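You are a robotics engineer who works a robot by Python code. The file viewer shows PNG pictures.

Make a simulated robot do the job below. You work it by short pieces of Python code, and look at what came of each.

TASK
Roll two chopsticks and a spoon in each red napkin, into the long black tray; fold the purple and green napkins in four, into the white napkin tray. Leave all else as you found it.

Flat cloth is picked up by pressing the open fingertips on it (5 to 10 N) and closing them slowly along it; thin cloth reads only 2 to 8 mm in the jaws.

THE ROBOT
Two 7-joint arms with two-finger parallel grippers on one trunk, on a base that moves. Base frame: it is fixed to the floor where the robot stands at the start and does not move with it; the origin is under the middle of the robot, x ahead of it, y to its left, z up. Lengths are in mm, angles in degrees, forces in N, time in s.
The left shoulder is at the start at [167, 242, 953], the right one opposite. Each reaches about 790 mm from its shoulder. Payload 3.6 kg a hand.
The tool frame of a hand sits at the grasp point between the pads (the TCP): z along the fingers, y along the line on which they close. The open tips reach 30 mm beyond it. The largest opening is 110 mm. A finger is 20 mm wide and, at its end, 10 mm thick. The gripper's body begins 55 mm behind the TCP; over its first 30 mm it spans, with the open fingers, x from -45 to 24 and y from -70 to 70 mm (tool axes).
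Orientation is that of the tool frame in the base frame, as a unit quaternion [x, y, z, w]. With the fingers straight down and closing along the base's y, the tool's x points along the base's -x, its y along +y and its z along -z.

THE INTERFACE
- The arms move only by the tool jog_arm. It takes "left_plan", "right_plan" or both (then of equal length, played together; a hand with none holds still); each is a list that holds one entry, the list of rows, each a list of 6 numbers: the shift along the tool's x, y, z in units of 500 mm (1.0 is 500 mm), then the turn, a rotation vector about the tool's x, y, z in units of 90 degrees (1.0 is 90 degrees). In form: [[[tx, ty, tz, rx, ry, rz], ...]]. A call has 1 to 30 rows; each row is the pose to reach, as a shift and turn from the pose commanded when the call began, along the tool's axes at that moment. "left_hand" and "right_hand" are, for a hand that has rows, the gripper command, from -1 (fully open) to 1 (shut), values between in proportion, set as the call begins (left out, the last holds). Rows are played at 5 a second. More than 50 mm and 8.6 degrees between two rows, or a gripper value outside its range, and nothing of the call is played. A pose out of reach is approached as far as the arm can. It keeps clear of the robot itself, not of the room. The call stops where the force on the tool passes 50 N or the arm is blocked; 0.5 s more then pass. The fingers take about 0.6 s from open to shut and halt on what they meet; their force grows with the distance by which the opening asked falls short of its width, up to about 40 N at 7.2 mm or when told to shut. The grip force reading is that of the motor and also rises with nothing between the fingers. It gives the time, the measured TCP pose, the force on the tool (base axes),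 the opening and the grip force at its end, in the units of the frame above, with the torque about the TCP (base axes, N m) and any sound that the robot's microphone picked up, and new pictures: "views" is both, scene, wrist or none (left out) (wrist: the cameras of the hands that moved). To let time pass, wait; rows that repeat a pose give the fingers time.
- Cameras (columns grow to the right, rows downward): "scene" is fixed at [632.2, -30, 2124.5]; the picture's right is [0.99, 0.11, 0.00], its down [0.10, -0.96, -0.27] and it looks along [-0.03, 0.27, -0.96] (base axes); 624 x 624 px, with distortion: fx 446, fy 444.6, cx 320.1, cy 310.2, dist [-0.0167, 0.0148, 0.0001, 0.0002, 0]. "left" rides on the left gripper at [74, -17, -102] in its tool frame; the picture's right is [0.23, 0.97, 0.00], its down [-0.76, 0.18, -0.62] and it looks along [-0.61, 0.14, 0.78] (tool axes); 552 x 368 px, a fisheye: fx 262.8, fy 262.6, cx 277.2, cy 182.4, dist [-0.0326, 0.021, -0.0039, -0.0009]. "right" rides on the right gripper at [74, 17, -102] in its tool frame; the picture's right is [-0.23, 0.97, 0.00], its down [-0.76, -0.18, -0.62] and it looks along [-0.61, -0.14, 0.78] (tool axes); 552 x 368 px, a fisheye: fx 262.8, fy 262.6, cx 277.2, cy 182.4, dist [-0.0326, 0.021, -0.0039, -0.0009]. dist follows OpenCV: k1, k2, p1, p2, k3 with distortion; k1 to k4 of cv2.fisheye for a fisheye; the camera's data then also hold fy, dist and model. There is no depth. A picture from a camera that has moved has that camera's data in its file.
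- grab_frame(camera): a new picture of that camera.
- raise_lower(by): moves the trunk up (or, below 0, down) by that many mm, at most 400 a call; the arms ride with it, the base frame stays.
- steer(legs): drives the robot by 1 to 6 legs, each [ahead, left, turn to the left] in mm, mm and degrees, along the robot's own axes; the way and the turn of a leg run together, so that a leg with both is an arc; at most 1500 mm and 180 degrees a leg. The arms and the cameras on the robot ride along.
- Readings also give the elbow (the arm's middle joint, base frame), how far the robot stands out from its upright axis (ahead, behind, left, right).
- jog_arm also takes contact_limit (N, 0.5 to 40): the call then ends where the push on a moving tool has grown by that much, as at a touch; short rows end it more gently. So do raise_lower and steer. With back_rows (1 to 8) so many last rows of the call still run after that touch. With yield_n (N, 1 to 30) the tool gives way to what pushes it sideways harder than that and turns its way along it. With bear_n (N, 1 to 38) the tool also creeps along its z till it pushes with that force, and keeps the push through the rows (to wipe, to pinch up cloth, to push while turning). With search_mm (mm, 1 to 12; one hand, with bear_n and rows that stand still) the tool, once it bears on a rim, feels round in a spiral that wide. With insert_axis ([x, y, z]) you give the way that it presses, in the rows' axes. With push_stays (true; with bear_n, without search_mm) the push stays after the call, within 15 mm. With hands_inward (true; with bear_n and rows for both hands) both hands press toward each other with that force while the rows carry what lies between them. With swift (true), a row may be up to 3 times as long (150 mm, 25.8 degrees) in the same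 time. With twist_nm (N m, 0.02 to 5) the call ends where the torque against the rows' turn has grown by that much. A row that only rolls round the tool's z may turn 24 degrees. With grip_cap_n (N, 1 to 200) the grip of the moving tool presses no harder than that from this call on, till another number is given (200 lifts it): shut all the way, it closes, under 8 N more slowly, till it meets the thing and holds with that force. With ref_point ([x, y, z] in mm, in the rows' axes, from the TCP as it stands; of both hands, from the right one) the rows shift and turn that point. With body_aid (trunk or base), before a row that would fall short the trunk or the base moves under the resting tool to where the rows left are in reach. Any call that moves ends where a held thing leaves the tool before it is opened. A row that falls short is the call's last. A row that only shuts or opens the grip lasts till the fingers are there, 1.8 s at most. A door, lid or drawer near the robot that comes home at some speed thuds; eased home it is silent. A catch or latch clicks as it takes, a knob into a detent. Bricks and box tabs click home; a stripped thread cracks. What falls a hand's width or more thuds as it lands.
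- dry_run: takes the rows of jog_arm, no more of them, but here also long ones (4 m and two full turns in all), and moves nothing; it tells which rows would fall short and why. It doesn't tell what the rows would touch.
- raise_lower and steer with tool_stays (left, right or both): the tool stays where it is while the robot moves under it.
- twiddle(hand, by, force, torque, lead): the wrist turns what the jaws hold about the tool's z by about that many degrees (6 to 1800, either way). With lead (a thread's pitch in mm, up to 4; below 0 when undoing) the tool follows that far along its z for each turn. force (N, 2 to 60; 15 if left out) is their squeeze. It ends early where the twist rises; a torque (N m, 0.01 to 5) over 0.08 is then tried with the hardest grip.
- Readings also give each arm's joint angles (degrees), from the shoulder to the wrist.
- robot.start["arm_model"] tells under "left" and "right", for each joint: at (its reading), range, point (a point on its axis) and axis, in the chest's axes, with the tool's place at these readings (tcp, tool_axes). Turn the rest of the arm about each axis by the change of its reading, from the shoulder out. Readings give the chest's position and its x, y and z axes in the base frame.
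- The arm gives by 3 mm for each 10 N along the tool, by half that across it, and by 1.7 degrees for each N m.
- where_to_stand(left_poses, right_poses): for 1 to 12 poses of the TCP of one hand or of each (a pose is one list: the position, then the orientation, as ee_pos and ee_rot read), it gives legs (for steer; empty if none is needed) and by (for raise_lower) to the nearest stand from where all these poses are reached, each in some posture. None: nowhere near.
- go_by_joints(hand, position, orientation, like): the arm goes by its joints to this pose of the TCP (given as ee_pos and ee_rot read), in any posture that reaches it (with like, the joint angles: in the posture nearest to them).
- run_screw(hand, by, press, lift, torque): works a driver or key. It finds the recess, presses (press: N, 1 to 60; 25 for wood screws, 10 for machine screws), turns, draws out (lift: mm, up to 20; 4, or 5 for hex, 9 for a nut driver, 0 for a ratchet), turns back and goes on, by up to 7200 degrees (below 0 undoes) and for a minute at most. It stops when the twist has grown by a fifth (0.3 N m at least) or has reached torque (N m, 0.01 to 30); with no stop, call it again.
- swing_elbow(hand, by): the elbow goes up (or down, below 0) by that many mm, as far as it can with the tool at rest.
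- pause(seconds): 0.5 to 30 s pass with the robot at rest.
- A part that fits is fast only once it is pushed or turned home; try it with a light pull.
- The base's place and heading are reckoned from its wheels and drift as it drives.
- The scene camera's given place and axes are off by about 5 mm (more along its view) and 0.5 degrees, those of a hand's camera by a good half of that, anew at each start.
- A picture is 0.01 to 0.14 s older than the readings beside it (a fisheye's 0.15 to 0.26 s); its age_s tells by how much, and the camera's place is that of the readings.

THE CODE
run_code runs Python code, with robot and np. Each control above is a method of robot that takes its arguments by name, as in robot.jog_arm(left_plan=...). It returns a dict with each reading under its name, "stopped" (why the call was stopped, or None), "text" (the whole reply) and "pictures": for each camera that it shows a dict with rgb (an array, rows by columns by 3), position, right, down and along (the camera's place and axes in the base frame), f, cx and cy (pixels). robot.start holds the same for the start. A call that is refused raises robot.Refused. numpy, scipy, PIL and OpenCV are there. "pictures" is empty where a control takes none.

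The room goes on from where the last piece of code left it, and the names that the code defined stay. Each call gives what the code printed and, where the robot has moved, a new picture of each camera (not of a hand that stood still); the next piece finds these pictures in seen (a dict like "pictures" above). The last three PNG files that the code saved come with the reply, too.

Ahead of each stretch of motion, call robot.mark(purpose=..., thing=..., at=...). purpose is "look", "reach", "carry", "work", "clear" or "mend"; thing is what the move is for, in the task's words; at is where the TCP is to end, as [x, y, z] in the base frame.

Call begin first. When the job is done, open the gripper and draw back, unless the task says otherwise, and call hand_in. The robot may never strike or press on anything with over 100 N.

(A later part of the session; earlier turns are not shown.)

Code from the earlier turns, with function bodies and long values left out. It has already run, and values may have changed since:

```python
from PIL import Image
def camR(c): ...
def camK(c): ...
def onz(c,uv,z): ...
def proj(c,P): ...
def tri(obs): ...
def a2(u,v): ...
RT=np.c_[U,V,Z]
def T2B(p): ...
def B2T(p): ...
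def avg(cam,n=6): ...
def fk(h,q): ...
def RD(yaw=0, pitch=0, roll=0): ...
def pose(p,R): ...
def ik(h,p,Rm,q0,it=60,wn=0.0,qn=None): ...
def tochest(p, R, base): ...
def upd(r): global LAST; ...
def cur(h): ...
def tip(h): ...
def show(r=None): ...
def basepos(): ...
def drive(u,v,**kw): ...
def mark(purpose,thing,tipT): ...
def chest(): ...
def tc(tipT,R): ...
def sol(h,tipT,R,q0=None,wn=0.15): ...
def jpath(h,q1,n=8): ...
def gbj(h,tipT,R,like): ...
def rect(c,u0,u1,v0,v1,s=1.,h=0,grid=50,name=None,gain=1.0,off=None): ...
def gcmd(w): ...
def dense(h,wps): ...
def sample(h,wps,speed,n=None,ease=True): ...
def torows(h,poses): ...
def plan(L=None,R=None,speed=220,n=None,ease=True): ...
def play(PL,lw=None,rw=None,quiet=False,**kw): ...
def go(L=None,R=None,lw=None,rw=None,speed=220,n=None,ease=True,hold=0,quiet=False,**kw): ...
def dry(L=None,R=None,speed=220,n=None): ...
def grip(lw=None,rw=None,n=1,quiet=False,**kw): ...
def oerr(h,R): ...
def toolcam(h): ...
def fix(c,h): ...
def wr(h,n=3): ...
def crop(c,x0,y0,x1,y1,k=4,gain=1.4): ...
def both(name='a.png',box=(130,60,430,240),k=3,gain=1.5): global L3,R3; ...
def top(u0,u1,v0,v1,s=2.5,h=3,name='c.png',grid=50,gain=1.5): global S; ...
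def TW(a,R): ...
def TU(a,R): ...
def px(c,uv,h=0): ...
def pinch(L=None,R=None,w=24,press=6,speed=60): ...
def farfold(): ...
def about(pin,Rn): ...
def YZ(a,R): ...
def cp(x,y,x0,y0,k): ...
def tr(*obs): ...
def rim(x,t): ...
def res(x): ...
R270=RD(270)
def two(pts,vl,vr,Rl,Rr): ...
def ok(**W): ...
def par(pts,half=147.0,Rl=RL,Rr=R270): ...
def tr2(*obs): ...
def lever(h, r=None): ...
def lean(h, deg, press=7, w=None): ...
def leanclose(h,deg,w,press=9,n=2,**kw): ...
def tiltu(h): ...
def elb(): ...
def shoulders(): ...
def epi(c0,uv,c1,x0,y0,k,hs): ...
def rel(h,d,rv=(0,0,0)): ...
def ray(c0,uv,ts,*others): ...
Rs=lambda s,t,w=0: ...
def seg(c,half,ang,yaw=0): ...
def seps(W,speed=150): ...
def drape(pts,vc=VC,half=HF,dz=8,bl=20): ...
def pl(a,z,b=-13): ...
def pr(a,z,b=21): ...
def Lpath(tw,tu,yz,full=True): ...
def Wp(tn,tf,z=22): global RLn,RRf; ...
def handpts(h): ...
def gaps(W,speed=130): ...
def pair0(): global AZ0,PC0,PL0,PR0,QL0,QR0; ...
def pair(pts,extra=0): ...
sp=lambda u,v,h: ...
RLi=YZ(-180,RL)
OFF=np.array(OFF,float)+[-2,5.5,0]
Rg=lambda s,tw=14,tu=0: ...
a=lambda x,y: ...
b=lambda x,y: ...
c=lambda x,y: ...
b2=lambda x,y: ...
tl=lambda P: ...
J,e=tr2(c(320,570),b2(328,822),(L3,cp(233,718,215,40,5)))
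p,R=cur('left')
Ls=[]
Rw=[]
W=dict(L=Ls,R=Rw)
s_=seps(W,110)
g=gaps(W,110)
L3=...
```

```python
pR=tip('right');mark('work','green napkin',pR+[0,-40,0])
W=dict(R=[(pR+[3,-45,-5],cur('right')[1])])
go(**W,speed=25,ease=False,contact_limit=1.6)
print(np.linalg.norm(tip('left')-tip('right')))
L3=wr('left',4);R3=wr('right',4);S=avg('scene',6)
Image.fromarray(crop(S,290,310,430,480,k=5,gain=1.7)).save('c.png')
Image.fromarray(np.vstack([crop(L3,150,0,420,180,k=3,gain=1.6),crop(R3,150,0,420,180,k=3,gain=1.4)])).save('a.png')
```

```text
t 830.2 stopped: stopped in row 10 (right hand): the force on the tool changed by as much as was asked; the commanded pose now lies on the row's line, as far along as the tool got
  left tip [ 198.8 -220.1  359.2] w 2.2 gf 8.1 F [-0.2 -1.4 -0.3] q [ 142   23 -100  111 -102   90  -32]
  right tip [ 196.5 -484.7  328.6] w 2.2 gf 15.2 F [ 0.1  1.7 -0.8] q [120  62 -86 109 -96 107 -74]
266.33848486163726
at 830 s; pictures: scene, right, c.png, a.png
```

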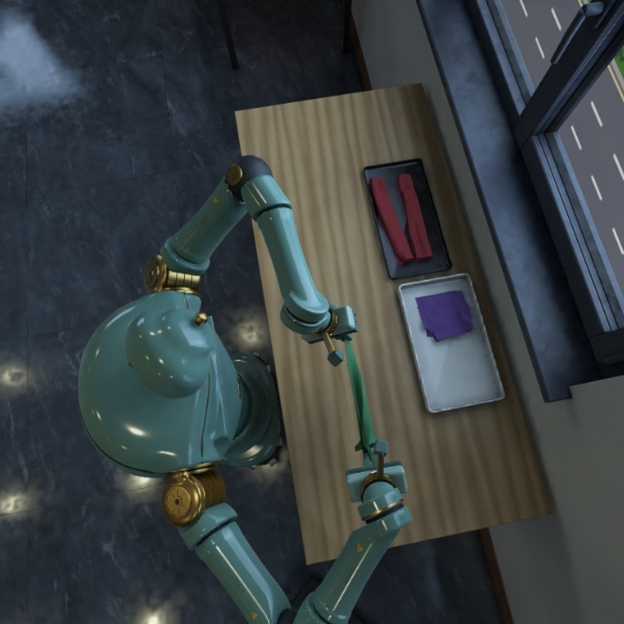

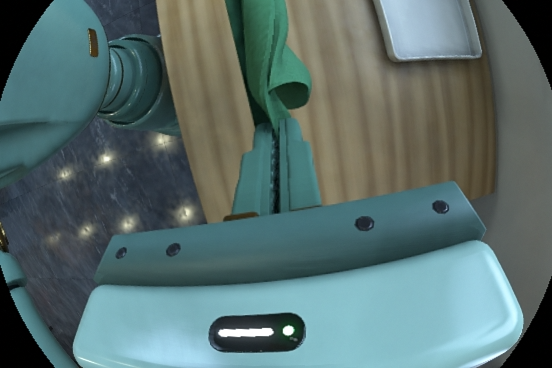

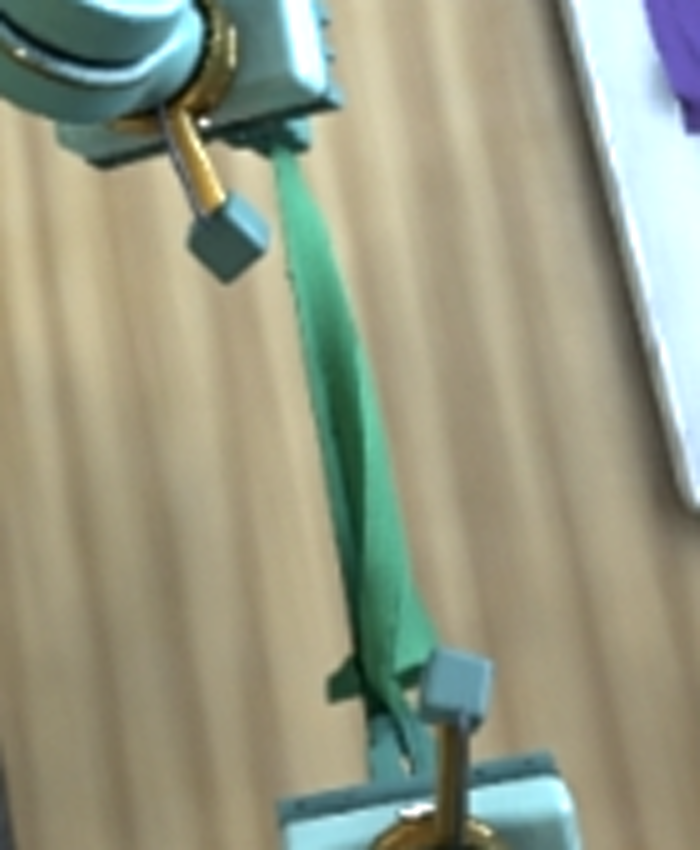

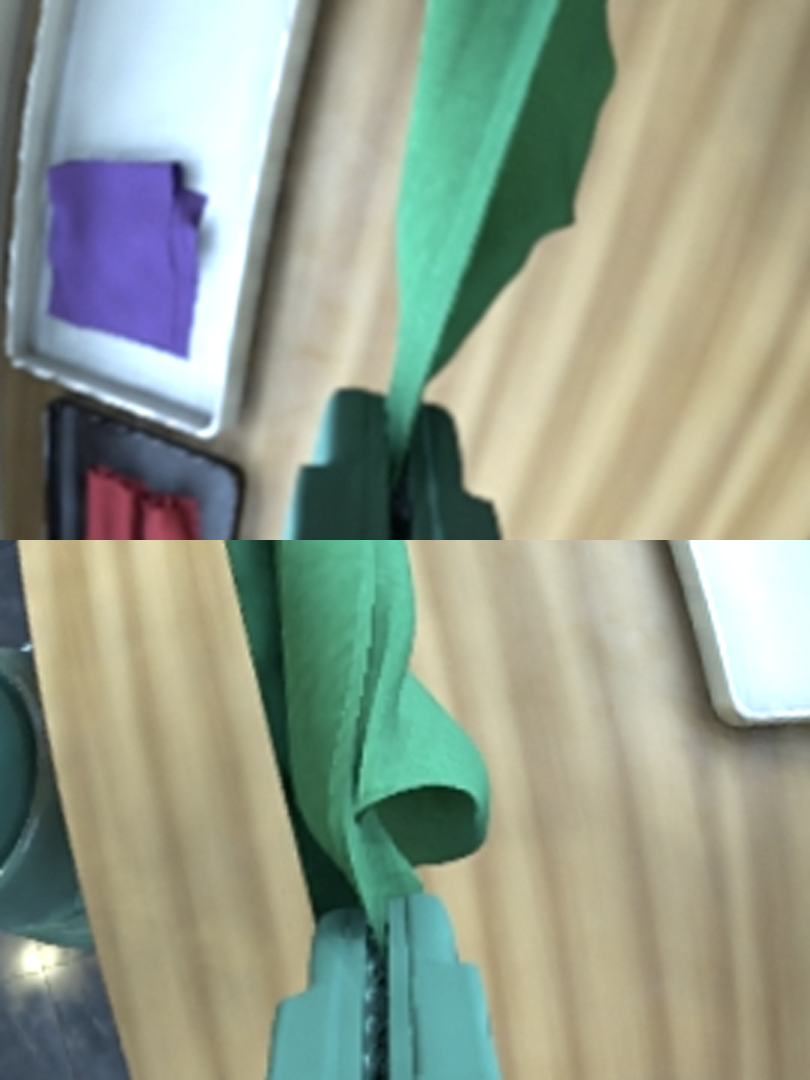

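```python
import inspect
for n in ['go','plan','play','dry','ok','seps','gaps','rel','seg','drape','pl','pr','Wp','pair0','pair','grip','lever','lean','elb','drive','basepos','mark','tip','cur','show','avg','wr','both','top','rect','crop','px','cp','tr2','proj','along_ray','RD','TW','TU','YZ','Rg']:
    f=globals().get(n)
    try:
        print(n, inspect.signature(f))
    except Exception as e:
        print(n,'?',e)
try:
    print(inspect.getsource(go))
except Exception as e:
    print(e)
show()
print(tip('left'),tip('right'))
print(np.round(cur('left')[1],2)); print(np.round(cur('right')[1],2))
both('g0.png')
```

```text
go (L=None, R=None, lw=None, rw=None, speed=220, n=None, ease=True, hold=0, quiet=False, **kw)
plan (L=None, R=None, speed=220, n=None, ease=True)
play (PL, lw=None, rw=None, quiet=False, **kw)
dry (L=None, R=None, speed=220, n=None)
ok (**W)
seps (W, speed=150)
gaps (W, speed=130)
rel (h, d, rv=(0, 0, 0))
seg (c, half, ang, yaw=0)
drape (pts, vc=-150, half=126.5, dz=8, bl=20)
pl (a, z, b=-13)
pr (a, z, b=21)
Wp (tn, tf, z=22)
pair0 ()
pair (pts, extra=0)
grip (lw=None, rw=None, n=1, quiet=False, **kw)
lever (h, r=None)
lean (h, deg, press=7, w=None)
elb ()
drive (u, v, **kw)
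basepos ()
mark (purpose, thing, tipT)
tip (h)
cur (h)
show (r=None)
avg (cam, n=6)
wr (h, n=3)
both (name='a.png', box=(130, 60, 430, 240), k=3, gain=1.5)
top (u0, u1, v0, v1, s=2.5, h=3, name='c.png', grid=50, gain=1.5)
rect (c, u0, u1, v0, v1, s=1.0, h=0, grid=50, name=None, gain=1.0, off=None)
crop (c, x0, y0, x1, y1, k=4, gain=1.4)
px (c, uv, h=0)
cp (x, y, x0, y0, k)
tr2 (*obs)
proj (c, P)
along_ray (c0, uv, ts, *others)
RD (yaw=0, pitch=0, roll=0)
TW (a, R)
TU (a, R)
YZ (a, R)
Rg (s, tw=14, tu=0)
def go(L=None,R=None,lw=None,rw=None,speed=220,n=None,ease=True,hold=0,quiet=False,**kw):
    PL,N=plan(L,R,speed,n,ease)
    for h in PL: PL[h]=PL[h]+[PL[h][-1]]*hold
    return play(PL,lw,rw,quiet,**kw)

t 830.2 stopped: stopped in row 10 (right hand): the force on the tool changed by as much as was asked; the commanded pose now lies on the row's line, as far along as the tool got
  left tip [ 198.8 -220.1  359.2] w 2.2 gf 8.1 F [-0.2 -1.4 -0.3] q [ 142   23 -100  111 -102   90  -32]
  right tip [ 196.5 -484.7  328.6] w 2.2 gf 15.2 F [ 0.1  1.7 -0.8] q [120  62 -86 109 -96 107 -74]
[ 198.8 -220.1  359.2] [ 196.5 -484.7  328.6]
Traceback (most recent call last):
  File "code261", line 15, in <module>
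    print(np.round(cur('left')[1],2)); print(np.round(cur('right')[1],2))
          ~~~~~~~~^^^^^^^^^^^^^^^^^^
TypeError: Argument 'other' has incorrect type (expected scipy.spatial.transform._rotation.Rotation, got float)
at 830 s; pictures: none, as the robot has not moved
```

```python
print(cur('left')[1].as_matrix().round(2)); print(cur('right')[1].as_matrix().round(2))
both('g0.png',box=(0,0,552,368),k=2)
top(0,700,-745,100,s=1.3,name='t0.png')
```

```text
[[ 0.2 -0.9  0.4]
 [-1.  -0.2  0. ]
 [ 0.1 -0.4 -0.9]]
[[-0.3  1.  -0. ]
 [ 0.9  0.3  0.4]
 [ 0.4  0.1 -0.9]]
at 831 s; pictures: g0.png, t0.png
```

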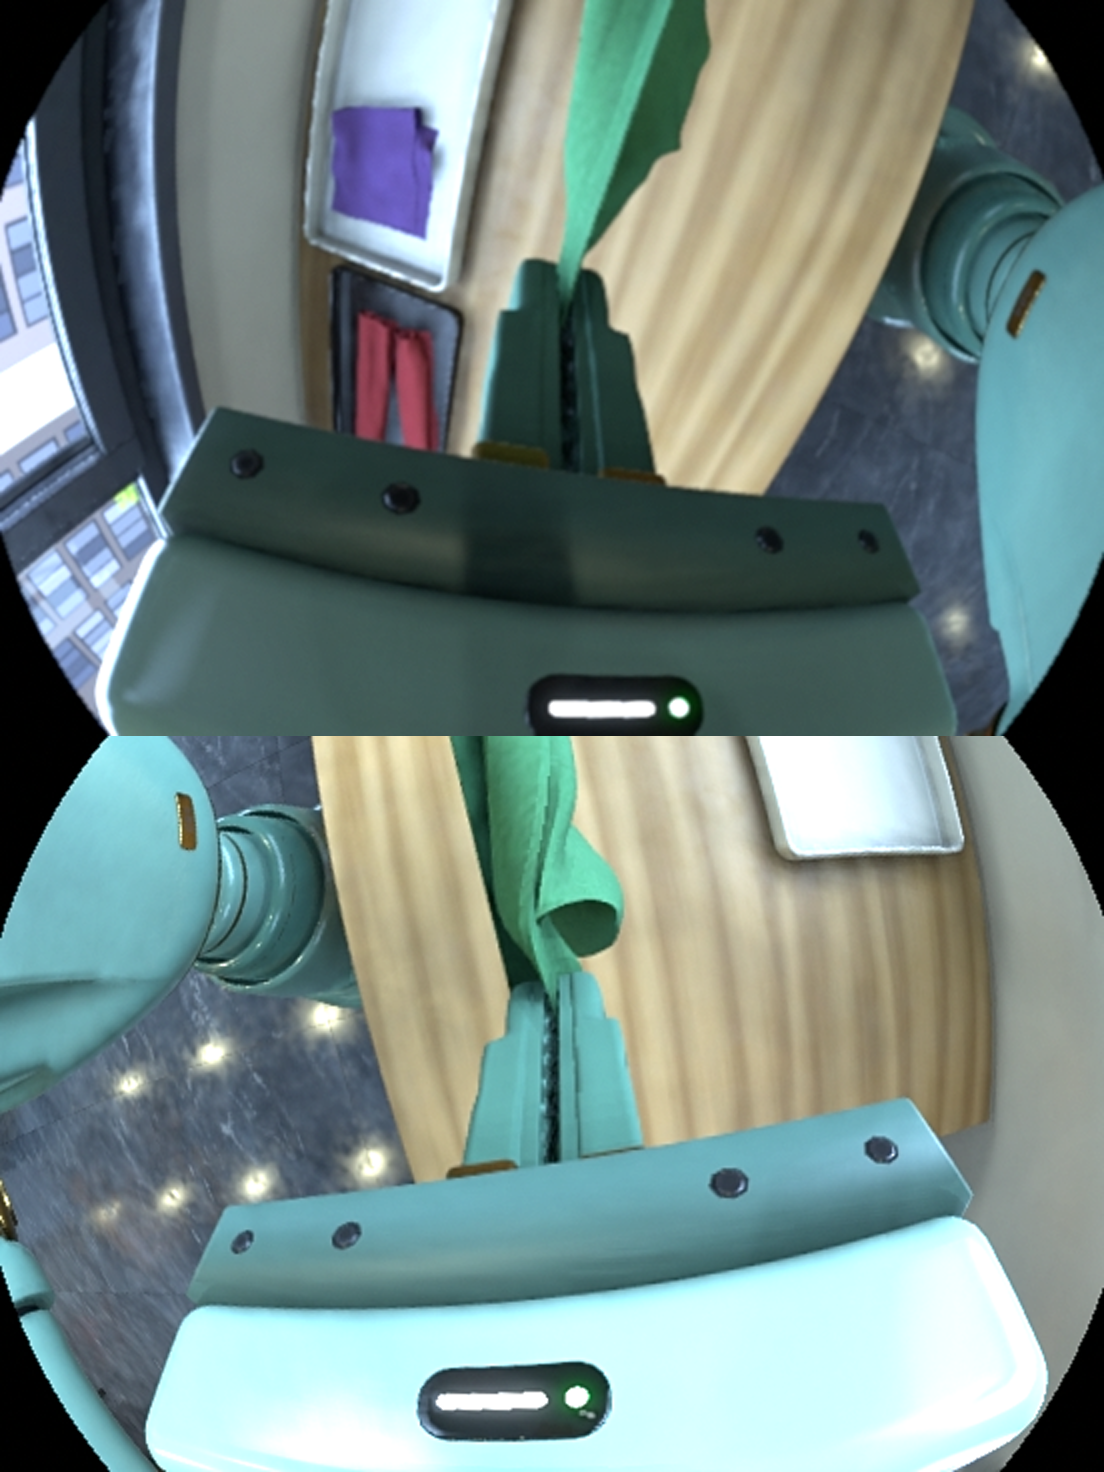

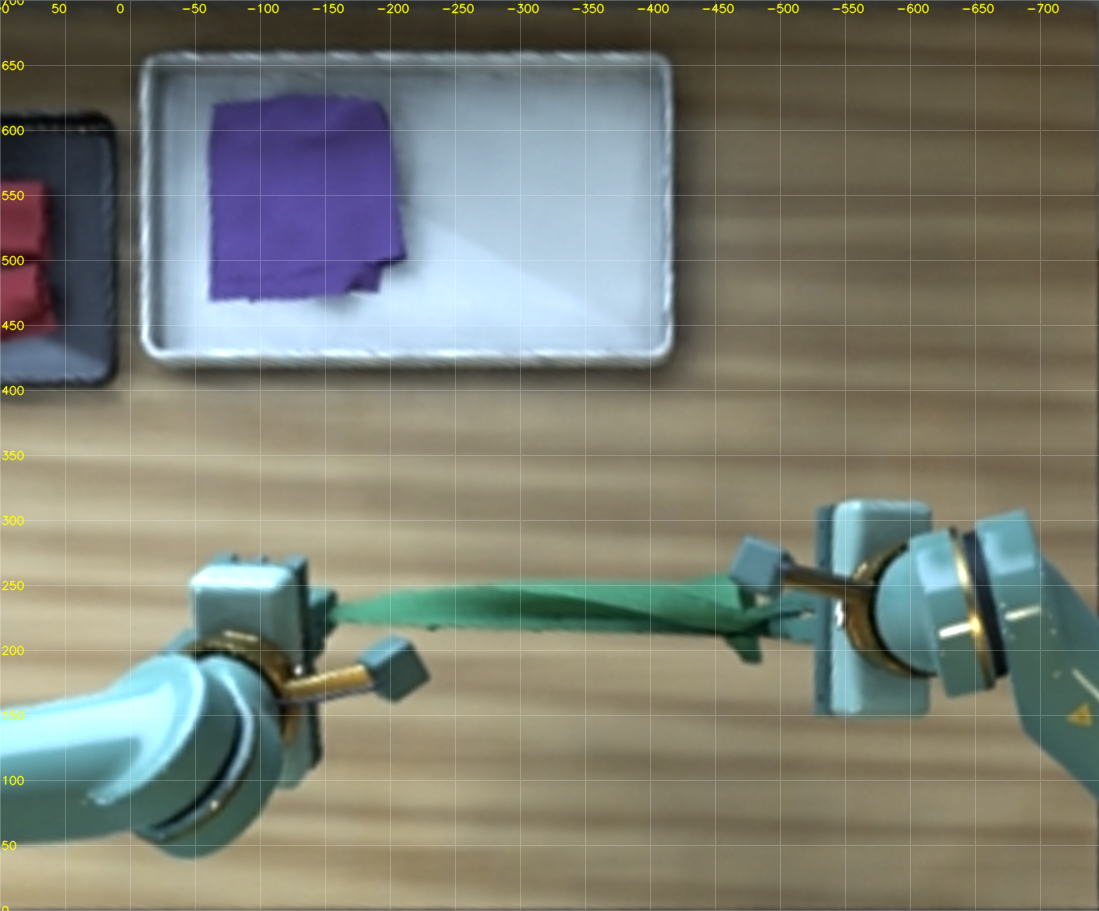

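```python
def arcW(tuL=45,zL=440,vL=-200,end=78):
    L=[];R=[]
    for f in (1/3,2/3,1):
        pl_=np.array([199,-220+(vL+220)*f,359+(zL-359)*f]);a=np.radians(6.5+(end-6.5)*f);r_=262-8*f
        L.append((pl_,TW(24,TU(-6+(tuL+6)*f,RLi))))
        R.append((pl_+[0,-r_*np.cos(a),-r_*np.sin(a)],TW(4,TU(22+(70-22)*f,R270))))
    return dict(L=L,R=R)
for tu in (30,45,60):
    W=arcW(tu);print(tu,ok(**W),gaps(W),seps(W))
print([np.round(p) for p,_ in W['R']])
```

```text
8 every row is in reach
30 True [121, 122, 125, 127, 130, 133, 134, 134, 135, 137, 141, 143] [264, 261, 259, 257, 257, 256, 254, 252, 252, 253, 254]
8 every row is in reach
45 True [119, 117, 115, 114, 112, 112, 111, 107, 104, 103, 104, 105] [264, 261, 259, 257, 257, 256, 254, 252, 252, 253, 254]
10 every row is in reach
60 True [117, 112, 106, 101, 96, 92, 89, 82, 76, 73, 68, 66] [264, 261, 259, 257, 257, 256, 254, 252, 252, 253, 254]
[array([ 199., -437.,  255.]), array([ 199., -357.,  205.]), array([ 199., -253.,  192.])]
at 831 s; pictures: scene
```

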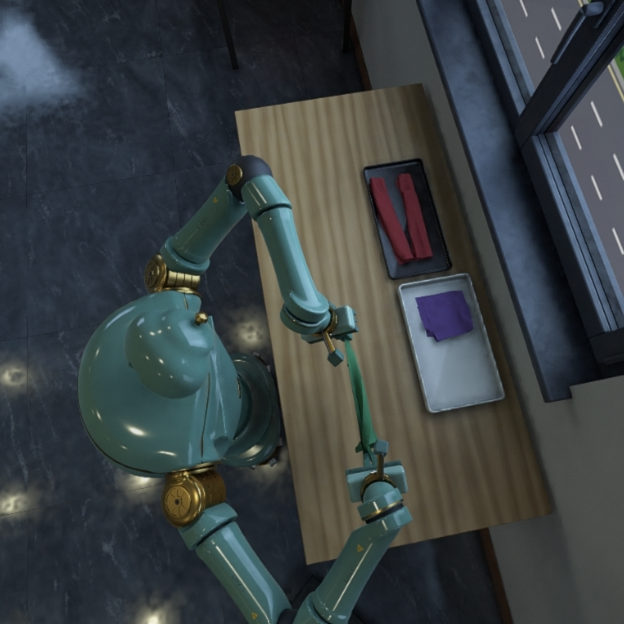

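```python
W=arcW(50,440,-200,72)
print(ok(**W),min(gaps(W)))
mark('mend','green napkin',W['R'][-1][0])
r=go(**W,speed=200)
both('g0.png',box=(0,0,552,368),k=2)
```

```text
8 every row is in reach
True 93
t 833.5 stopped: None
  left tip [ 198.7 -200.7  442.4] w 2.2 gf 8.8 F [ 0.6  0.7 -1.1] q [ 160  -19 -128   73 -110  140  -78]
  right tip [ 197.5 -280.4  197.4] w 2.2 gf 15.9 F [1.3 0.5 0.5] q [ 74  51 -77 112 -63  40 -76]
at 834 s; pictures: scene, right, left, g0.png
```

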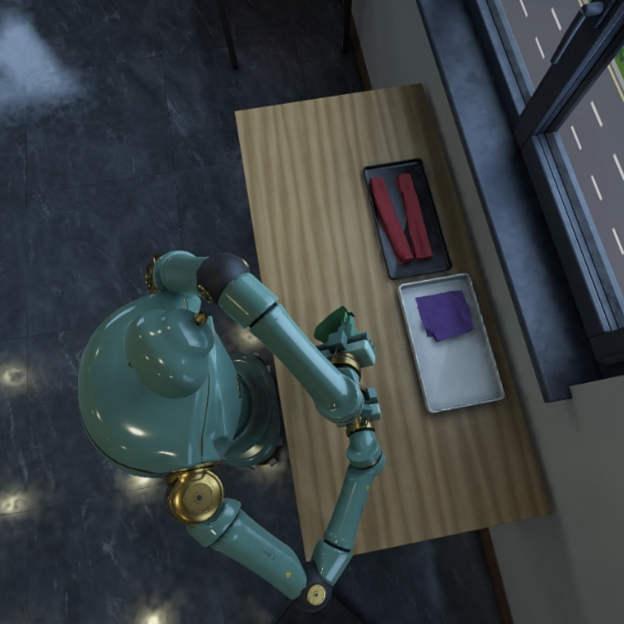

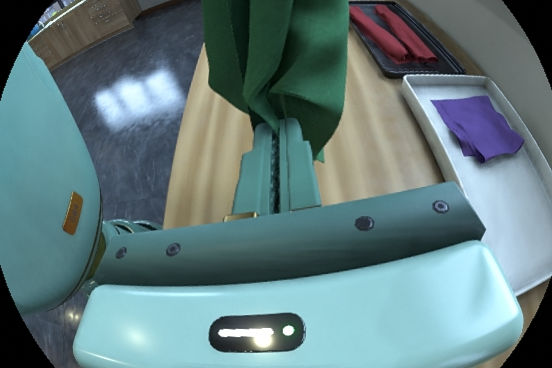

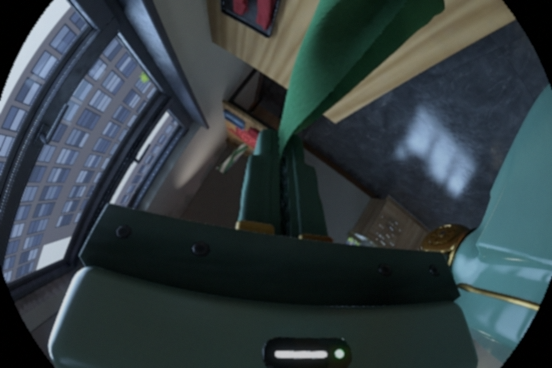

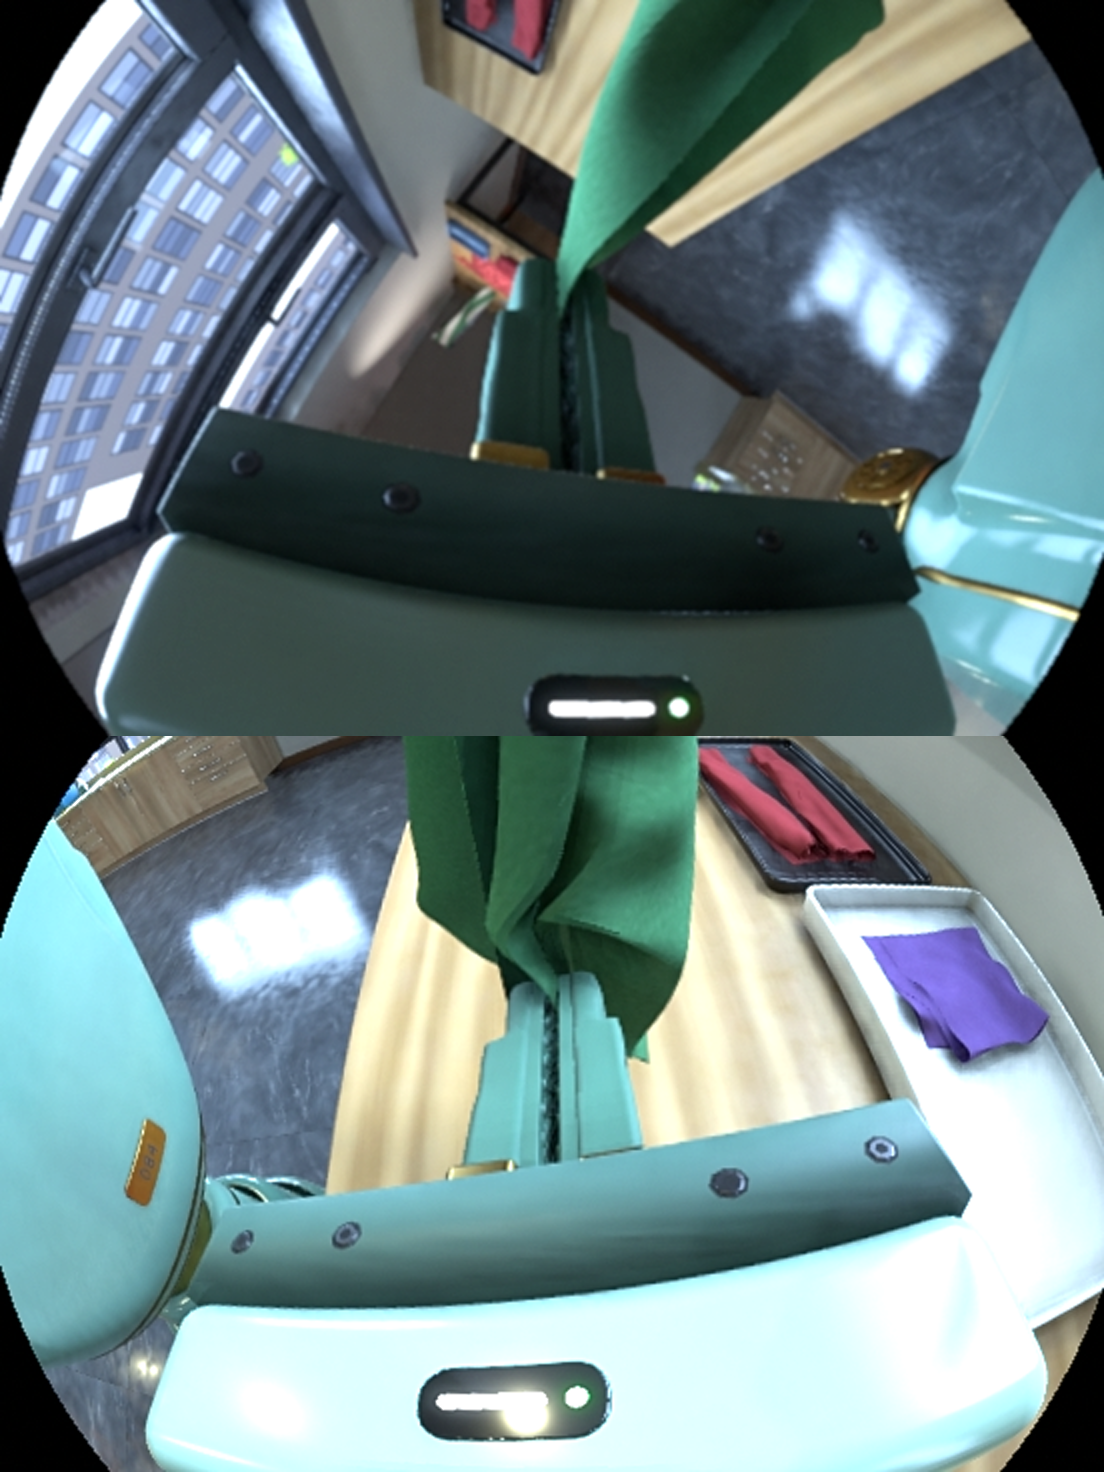

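```python
mark('mend','green napkin',[198,-315,175])
r=go(R=[([198,-315,178],TW(4,TU(72,R270)))],rw=50,n=5,hold=3)
robot.pause(seconds=0.6)
both('g0.png',box=(0,0,552,368),k=2)
Ra=R3
```

```text
t 835.3 stopped: None
  left tip [ 198.7 -200.5  442.4] w 2.2 gf 8.6 F [0.4 0.7 0.6] q [ 160  -19 -128   73 -110  140  -78]
  right tip [ 197.8 -314.3  178.1] w 50.2 gf 0.1 F [-0.3 -0.3 -0.3] q [ 67  55 -73 110 -57  45 -88]
at 836 s; pictures: scene, right, g0.png
```

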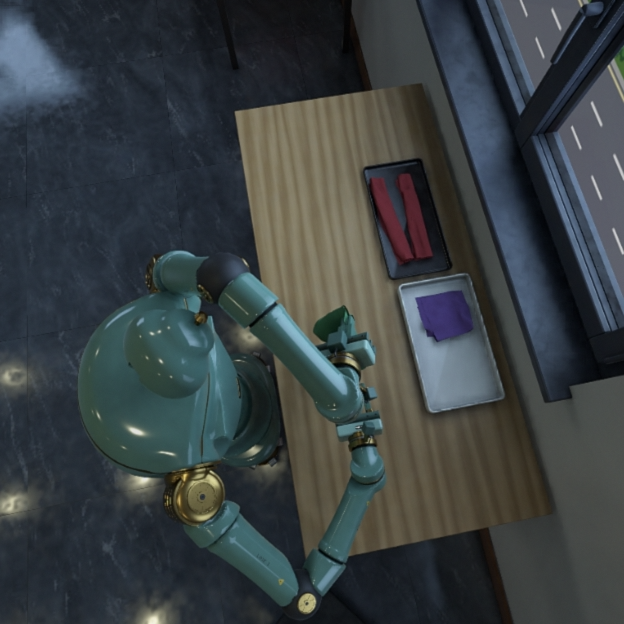

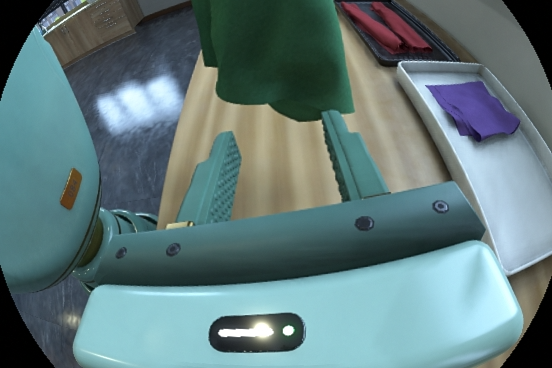

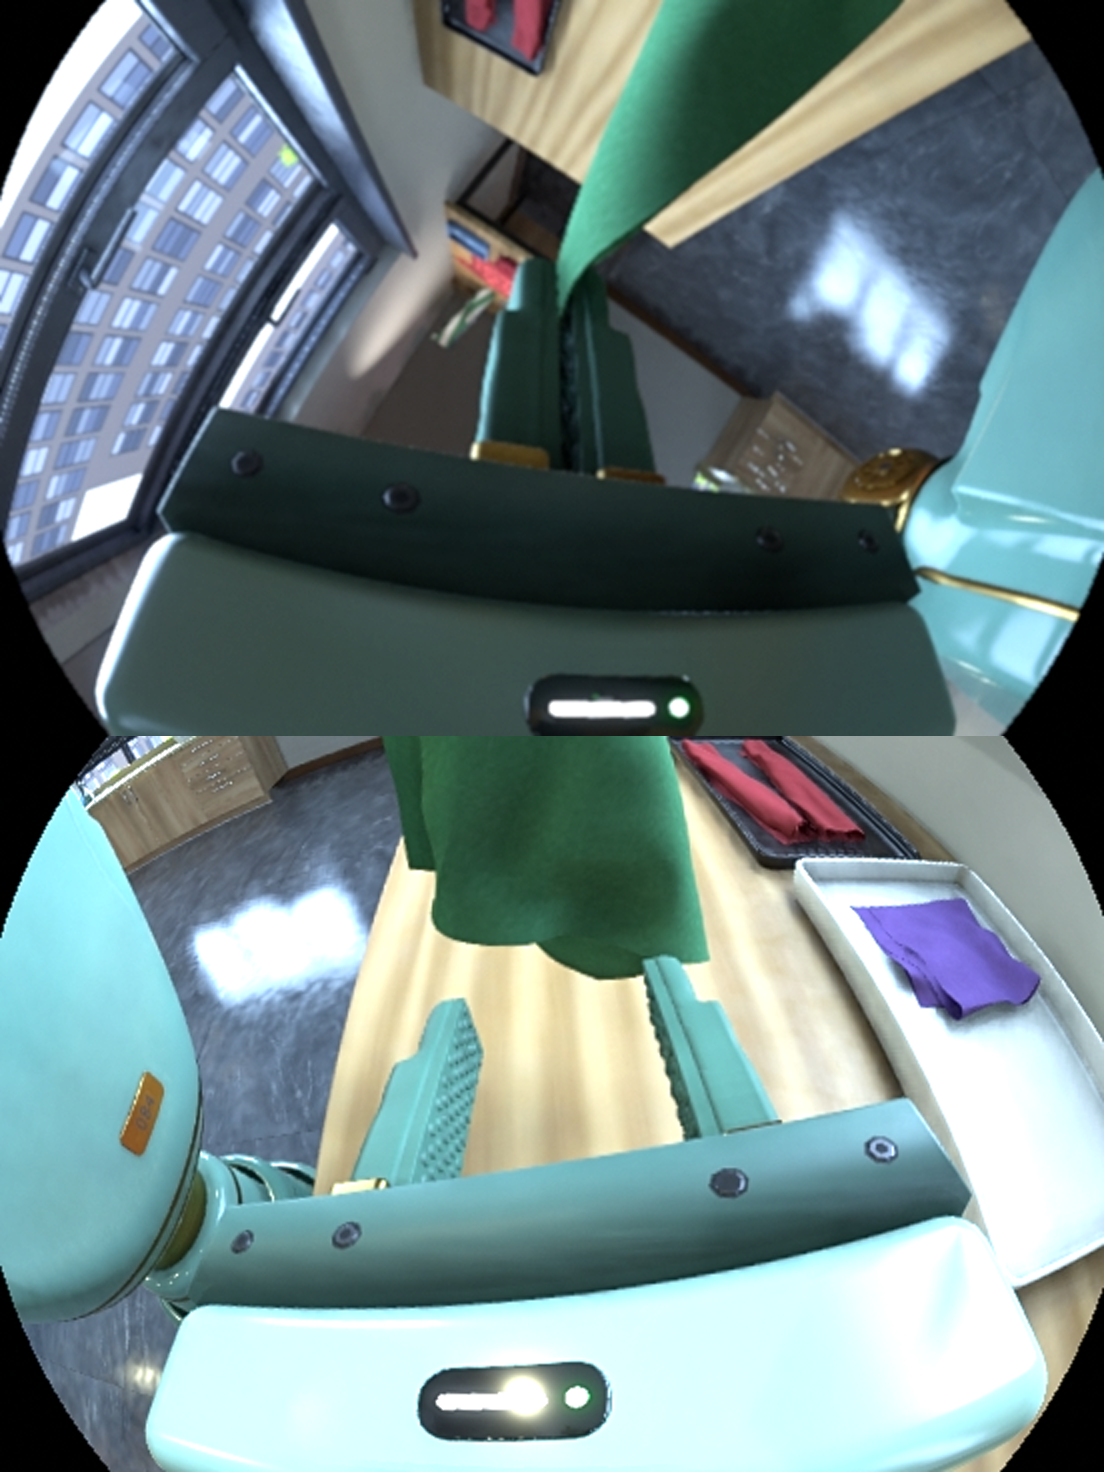

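```python
J=rel('left',[-13.7,0,-19.7])[0];print('J',J.round())
def rayT(c,uv):
    p0=px(c,uv,0)+OFF;p1=px(c,uv,60)+OFF;C=B2T(c['position'])+OFF
    d=(p1-p0)/np.linalg.norm(p1-p0)
    q=proj(c,T2B(C+100*d-OFF))
    if np.linalg.norm(np.ravel(q)-uv)>3:d=-d
    return C,d
for nm,uv in (('G1',(354,113)),('flute',(217,93)),('G2',(205,67)),('G3',(300,122))):
    C,d=rayT(Ra,uv);print(nm)
    for t in (140,160,180,200,220,250,300): P=C+t*d;print('  ',t,P.round(),np.linalg.norm(P-J).round())
Image.fromarray(np.hstack([crop(Ra,180,0,400,160,k=4,gain=2)])).save('a.png')
S=avg('scene',6);Image.fromarray(crop(S,290,280,400,450,k=6,gain=2)).save('b.png')
for yz in (-50,-70,-90):
  for tu,tw in ((50,24),(35,24)):
    print(yz,tu,ok(L=[([199,-200,442],YZ(yz,TW(tw,TU(tu,RLi))))]))
```

```text
J [ 189. -207.  464.]
G1
   140 [ 239. -321.  195.] 296.0
   160 [ 244. -307.  182.] 304.0
   180 [ 249. -292.  169.] 313.0
   200 [ 253. -278.  155.] 323.0
   220 [ 258. -264.  142.] 334.0
   250 [ 265. -243.  122.] 352.0
   300 [ 277. -208.   89.] 385.0
flute
   140 [ 170. -308.  213.] 271.0
   160 [ 165. -292.  202.] 276.0
   180 [ 160. -276.  191.] 283.0
   200 [ 155. -260.  180.] 291.0
   220 [ 150. -244.  169.] 300.0
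   250 [ 142. -220.  153.] 315.0
   300 [ 130. -180.  125.] 345.0
G2
   140 [ 167. -301.  226.] 256.0
   160 [ 162. -284.  217.] 260.0
   180 [ 156. -267.  208.] 265.0
   200 [ 150. -250.  199.] 271.0
   220 [ 145. -233.  190.] 278.0
   250 [ 137. -207.  177.] 292.0
   300 [ 123. -165.  154.] 319.0
G3
   140 [ 210. -319.  192.] 295.0
   160 [ 211. -304.  178.] 303.0
   180 [ 212. -290.  164.] 312.0
   200 [ 212. -275.  150.] 322.0
   220 [ 213. -261.  136.] 332.0
   250 [ 214. -239.  116.] 350.0
   300 [ 215. -203.   81.] 383.0
8 every row is in reach
-50 50 True
9 every row is in reach
-50 35 True
10 every row is in reach
-70 50 True
11 every row is in reach
-70 35 True
13 every row is in reach
-90 50 True
14 every row is in reach
-90 35 True
at 837 s; pictures: scene, a.png, b.png
```

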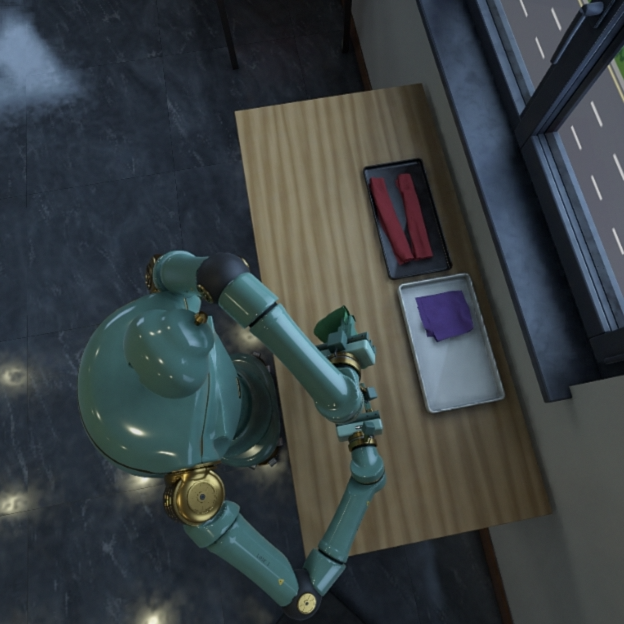

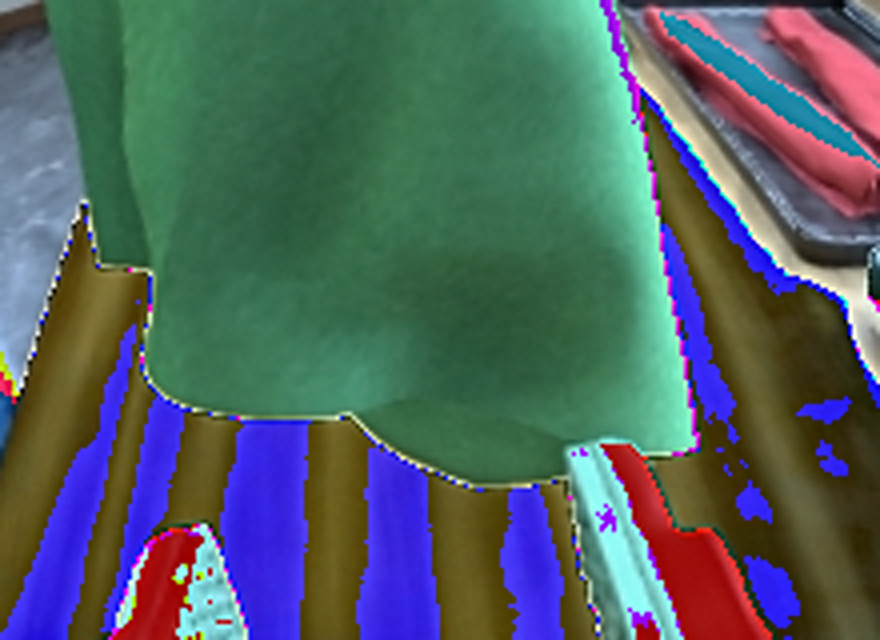

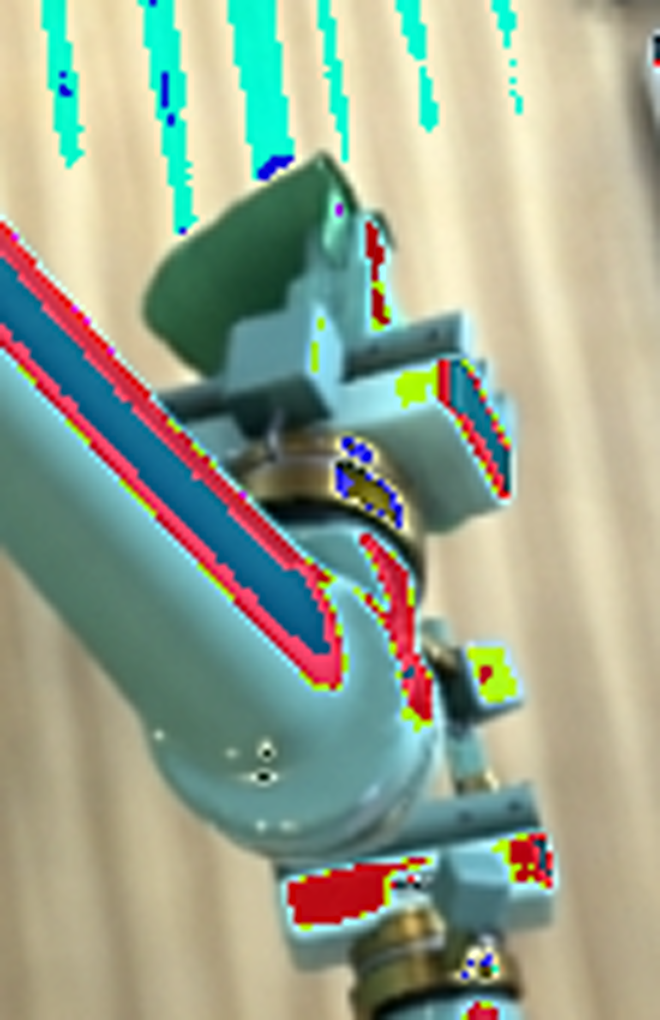

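```python
RLh=YZ(-72,TW(24,TU(50,RLi)))
W=dict(L=[([235,-190,442],YZ(-36,TW(24,TU(50,RLi)))),([270,-200,442],RLh)],R=[([198,-328,178],TW(4,TU(72,R270))),([198,-330,178],TW(4,TU(72,R270)))])
print(ok(**W),gaps(W))
mark('mend','green napkin',[270,-200,442])
r=go(**W,speed=150,hold=3)
robot.pause(seconds=1.0)
both('g0.png',box=(0,0,552,368),k=2)
Rb=R3
S=avg('scene',6);Image.fromarray(crop(S,290,280,400,450,k=6,gain=1.5)).save('b.png')
```

```text
11 every row is in reach
True [130, 132, 137, 144, 152, 158, 166, 175, 185, 196, 201]
t 839.9 stopped: None
  left tip [ 269.4 -199.7  440.3] w 2.2 gf 8.6 F [ 0.6  0.3 -0.2] q [ 149   23 -104  114 -128   91  -84]
  right tip [ 198.9 -328.2  177.5] w 50.2 gf 0.1 F [-0.3 -0.9  0.7] q [ 65  57 -71 109 -56  46 -91]
at 842 s; pictures: scene, right, left, g0.png, b.png
```

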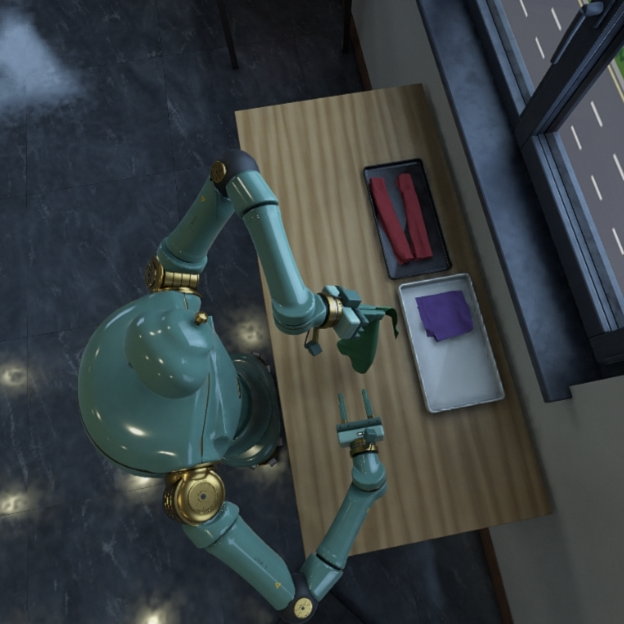

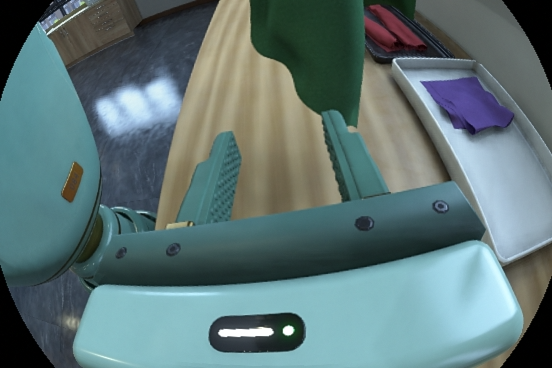

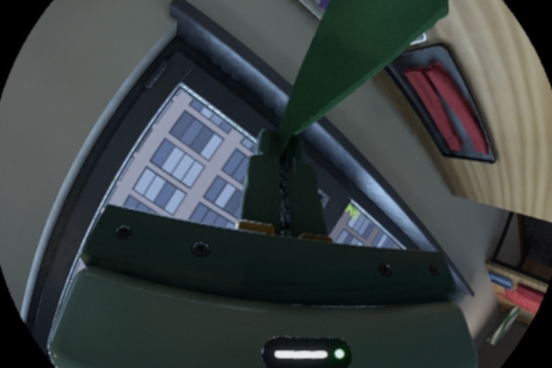

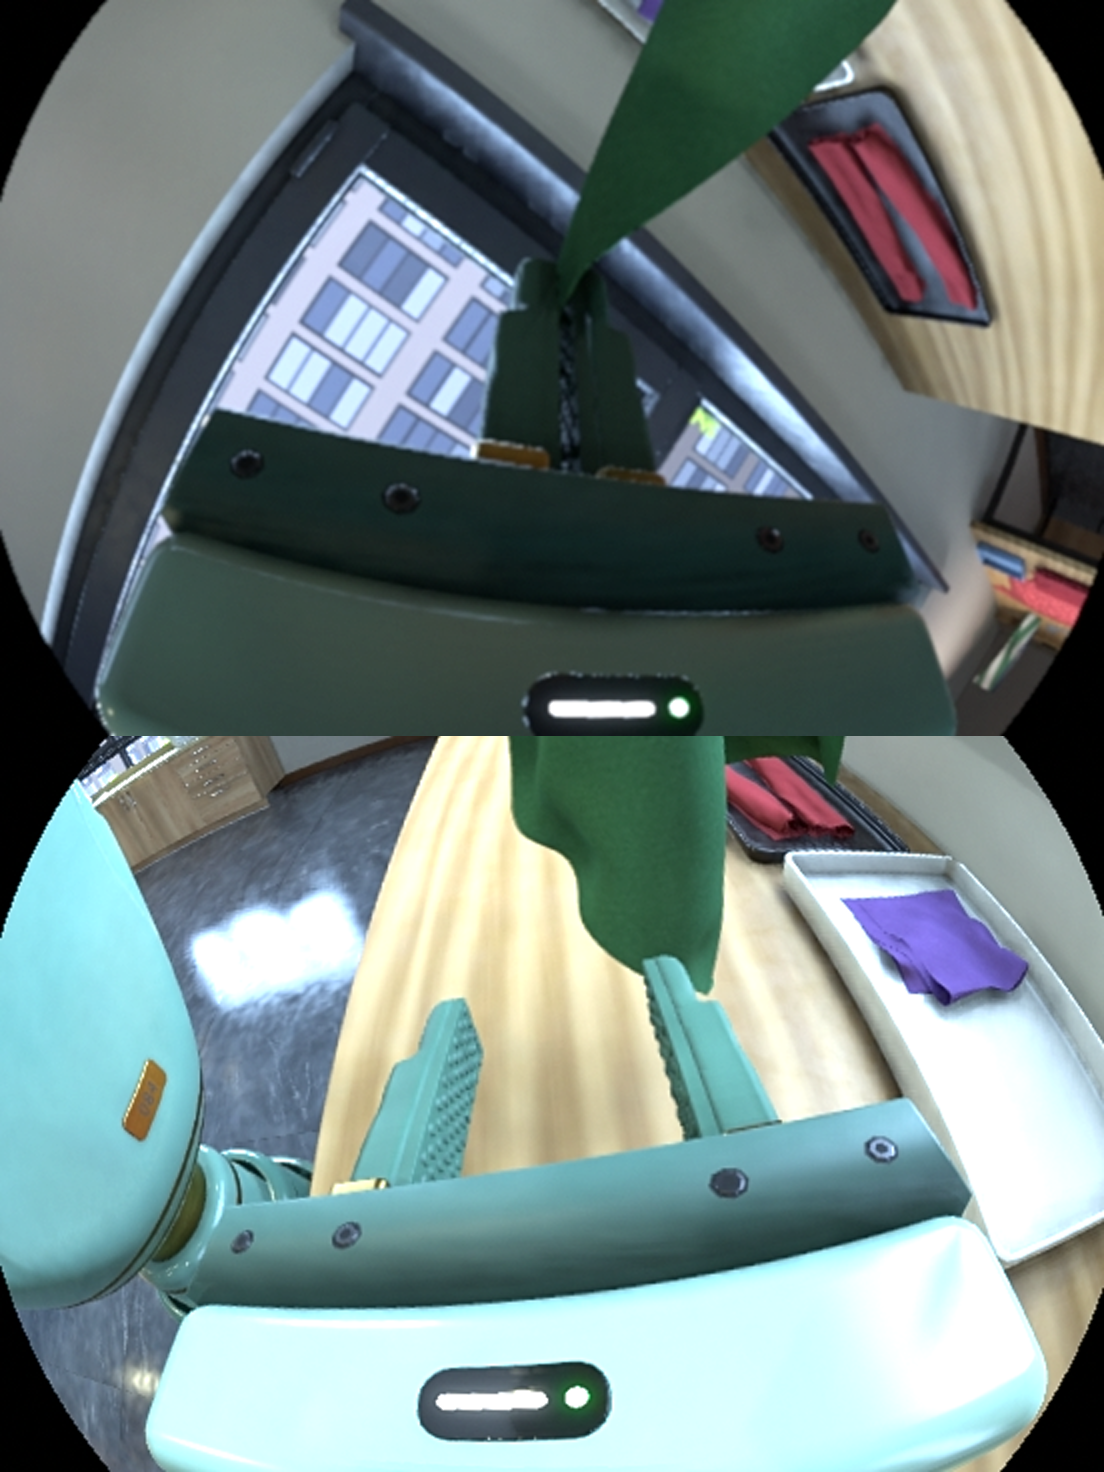

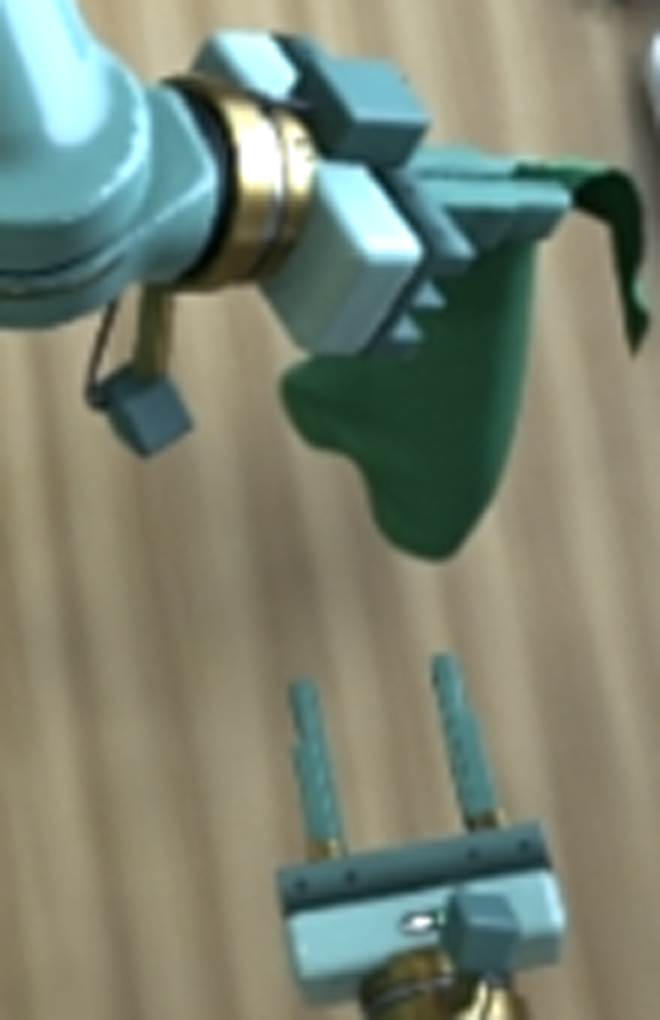

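```python
Rb=wr('right',4);S=avg('scene',8)
Image.fromarray(crop(Rb,230,0,440,150,k=6,gain=2.2)).save('a.png')
Image.fromarray(crop(S,325,295,410,385,k=12,gain=2.2)).save('b.png')
J=rel('left',[-13.7,0,-19.7])[0];print('J',J.round())
for nm,uv in (('G1',(353,128)),('flute',(295,95)),('fl2',(257,45)),('G2',(417,23))):
    C,d=rayT(Rb,uv);print(nm)
    for t in (140,160,180,200,220,250,300,350): P=C+t*d;print('  ',t,P.round(),np.linalg.norm(P-J).round(),((np.ravel(proj(S,T2B(P)))-[325,295]+.5)*12).round())
```

```text
J [ 260. -192.  461.]
G1
   140 [ 239. -341.  188.] 311.0 [ 527. 1184.]
   160 [ 244. -327.  174.] 318.0 [ 528. 1125.]
   180 [ 248. -314.  160.] 325.0 [ 529. 1068.]
   200 [ 253. -301.  146.] 333.0 [ 530. 1012.]
   220 [ 258. -287.  132.] 343.0 [531. 958.]
   250 [ 265. -267.  111.] 358.0 [532. 879.]
   300 [ 276. -233.   76.] 388.0 [534. 755.]
   350 [ 288. -200.   41.] 422.0 [536. 640.]
flute
   140 [ 212. -324.  202.] 295.0 [ 390. 1122.]
   160 [ 213. -308.  190.] 299.0 [ 373. 1055.]
   180 [ 213. -292.  178.] 304.0 [357. 989.]
   200 [ 214. -276.  165.] 311.0 [342. 925.]
   220 [ 215. -260.  153.] 319.0 [327. 862.]
   250 [ 216. -237.  135.] 332.0 [305. 772.]
   300 [ 217. -197.  105.] 359.0 [270. 629.]
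   350 [ 219. -157.   74.] 391.0 [238. 495.]
fl2
   140 [ 197. -308.  228.] 269.0 [ 314. 1049.]
   160 [ 196. -290.  219.] 269.0 [288. 971.]
   180 [ 194. -272.  211.] 271.0 [262. 894.]
   200 [ 193. -254.  202.] 275.0 [237. 819.]
   220 [ 191. -236.  194.] 280.0 [212. 745.]
   250 [ 189. -209.  181.] 290.0 [176. 638.]
   300 [ 186. -164.  160.] 312.0 [118. 467.]
   350 [ 182. -119.  138.] 340.0 [ 63. 305.]
G2
   140 [ 277. -323.  240.] 257.0 [ 712. 1040.]
   160 [ 286. -307.  233.] 257.0 [738. 959.]
   180 [ 296. -291.  226.] 257.0 [762. 880.]
   200 [ 306. -275.  220.] 259.0 [787. 803.]
   220 [ 316. -259.  213.] 263.0 [811. 727.]
   250 [ 331. -235.  203.] 271.0 [846. 615.]
   300 [ 356. -195.  186.] 291.0 [902. 437.]
   350 [ 381. -155.  169.] 318.0 [955. 267.]
at 844 s; pictures: a.png, b.png
```

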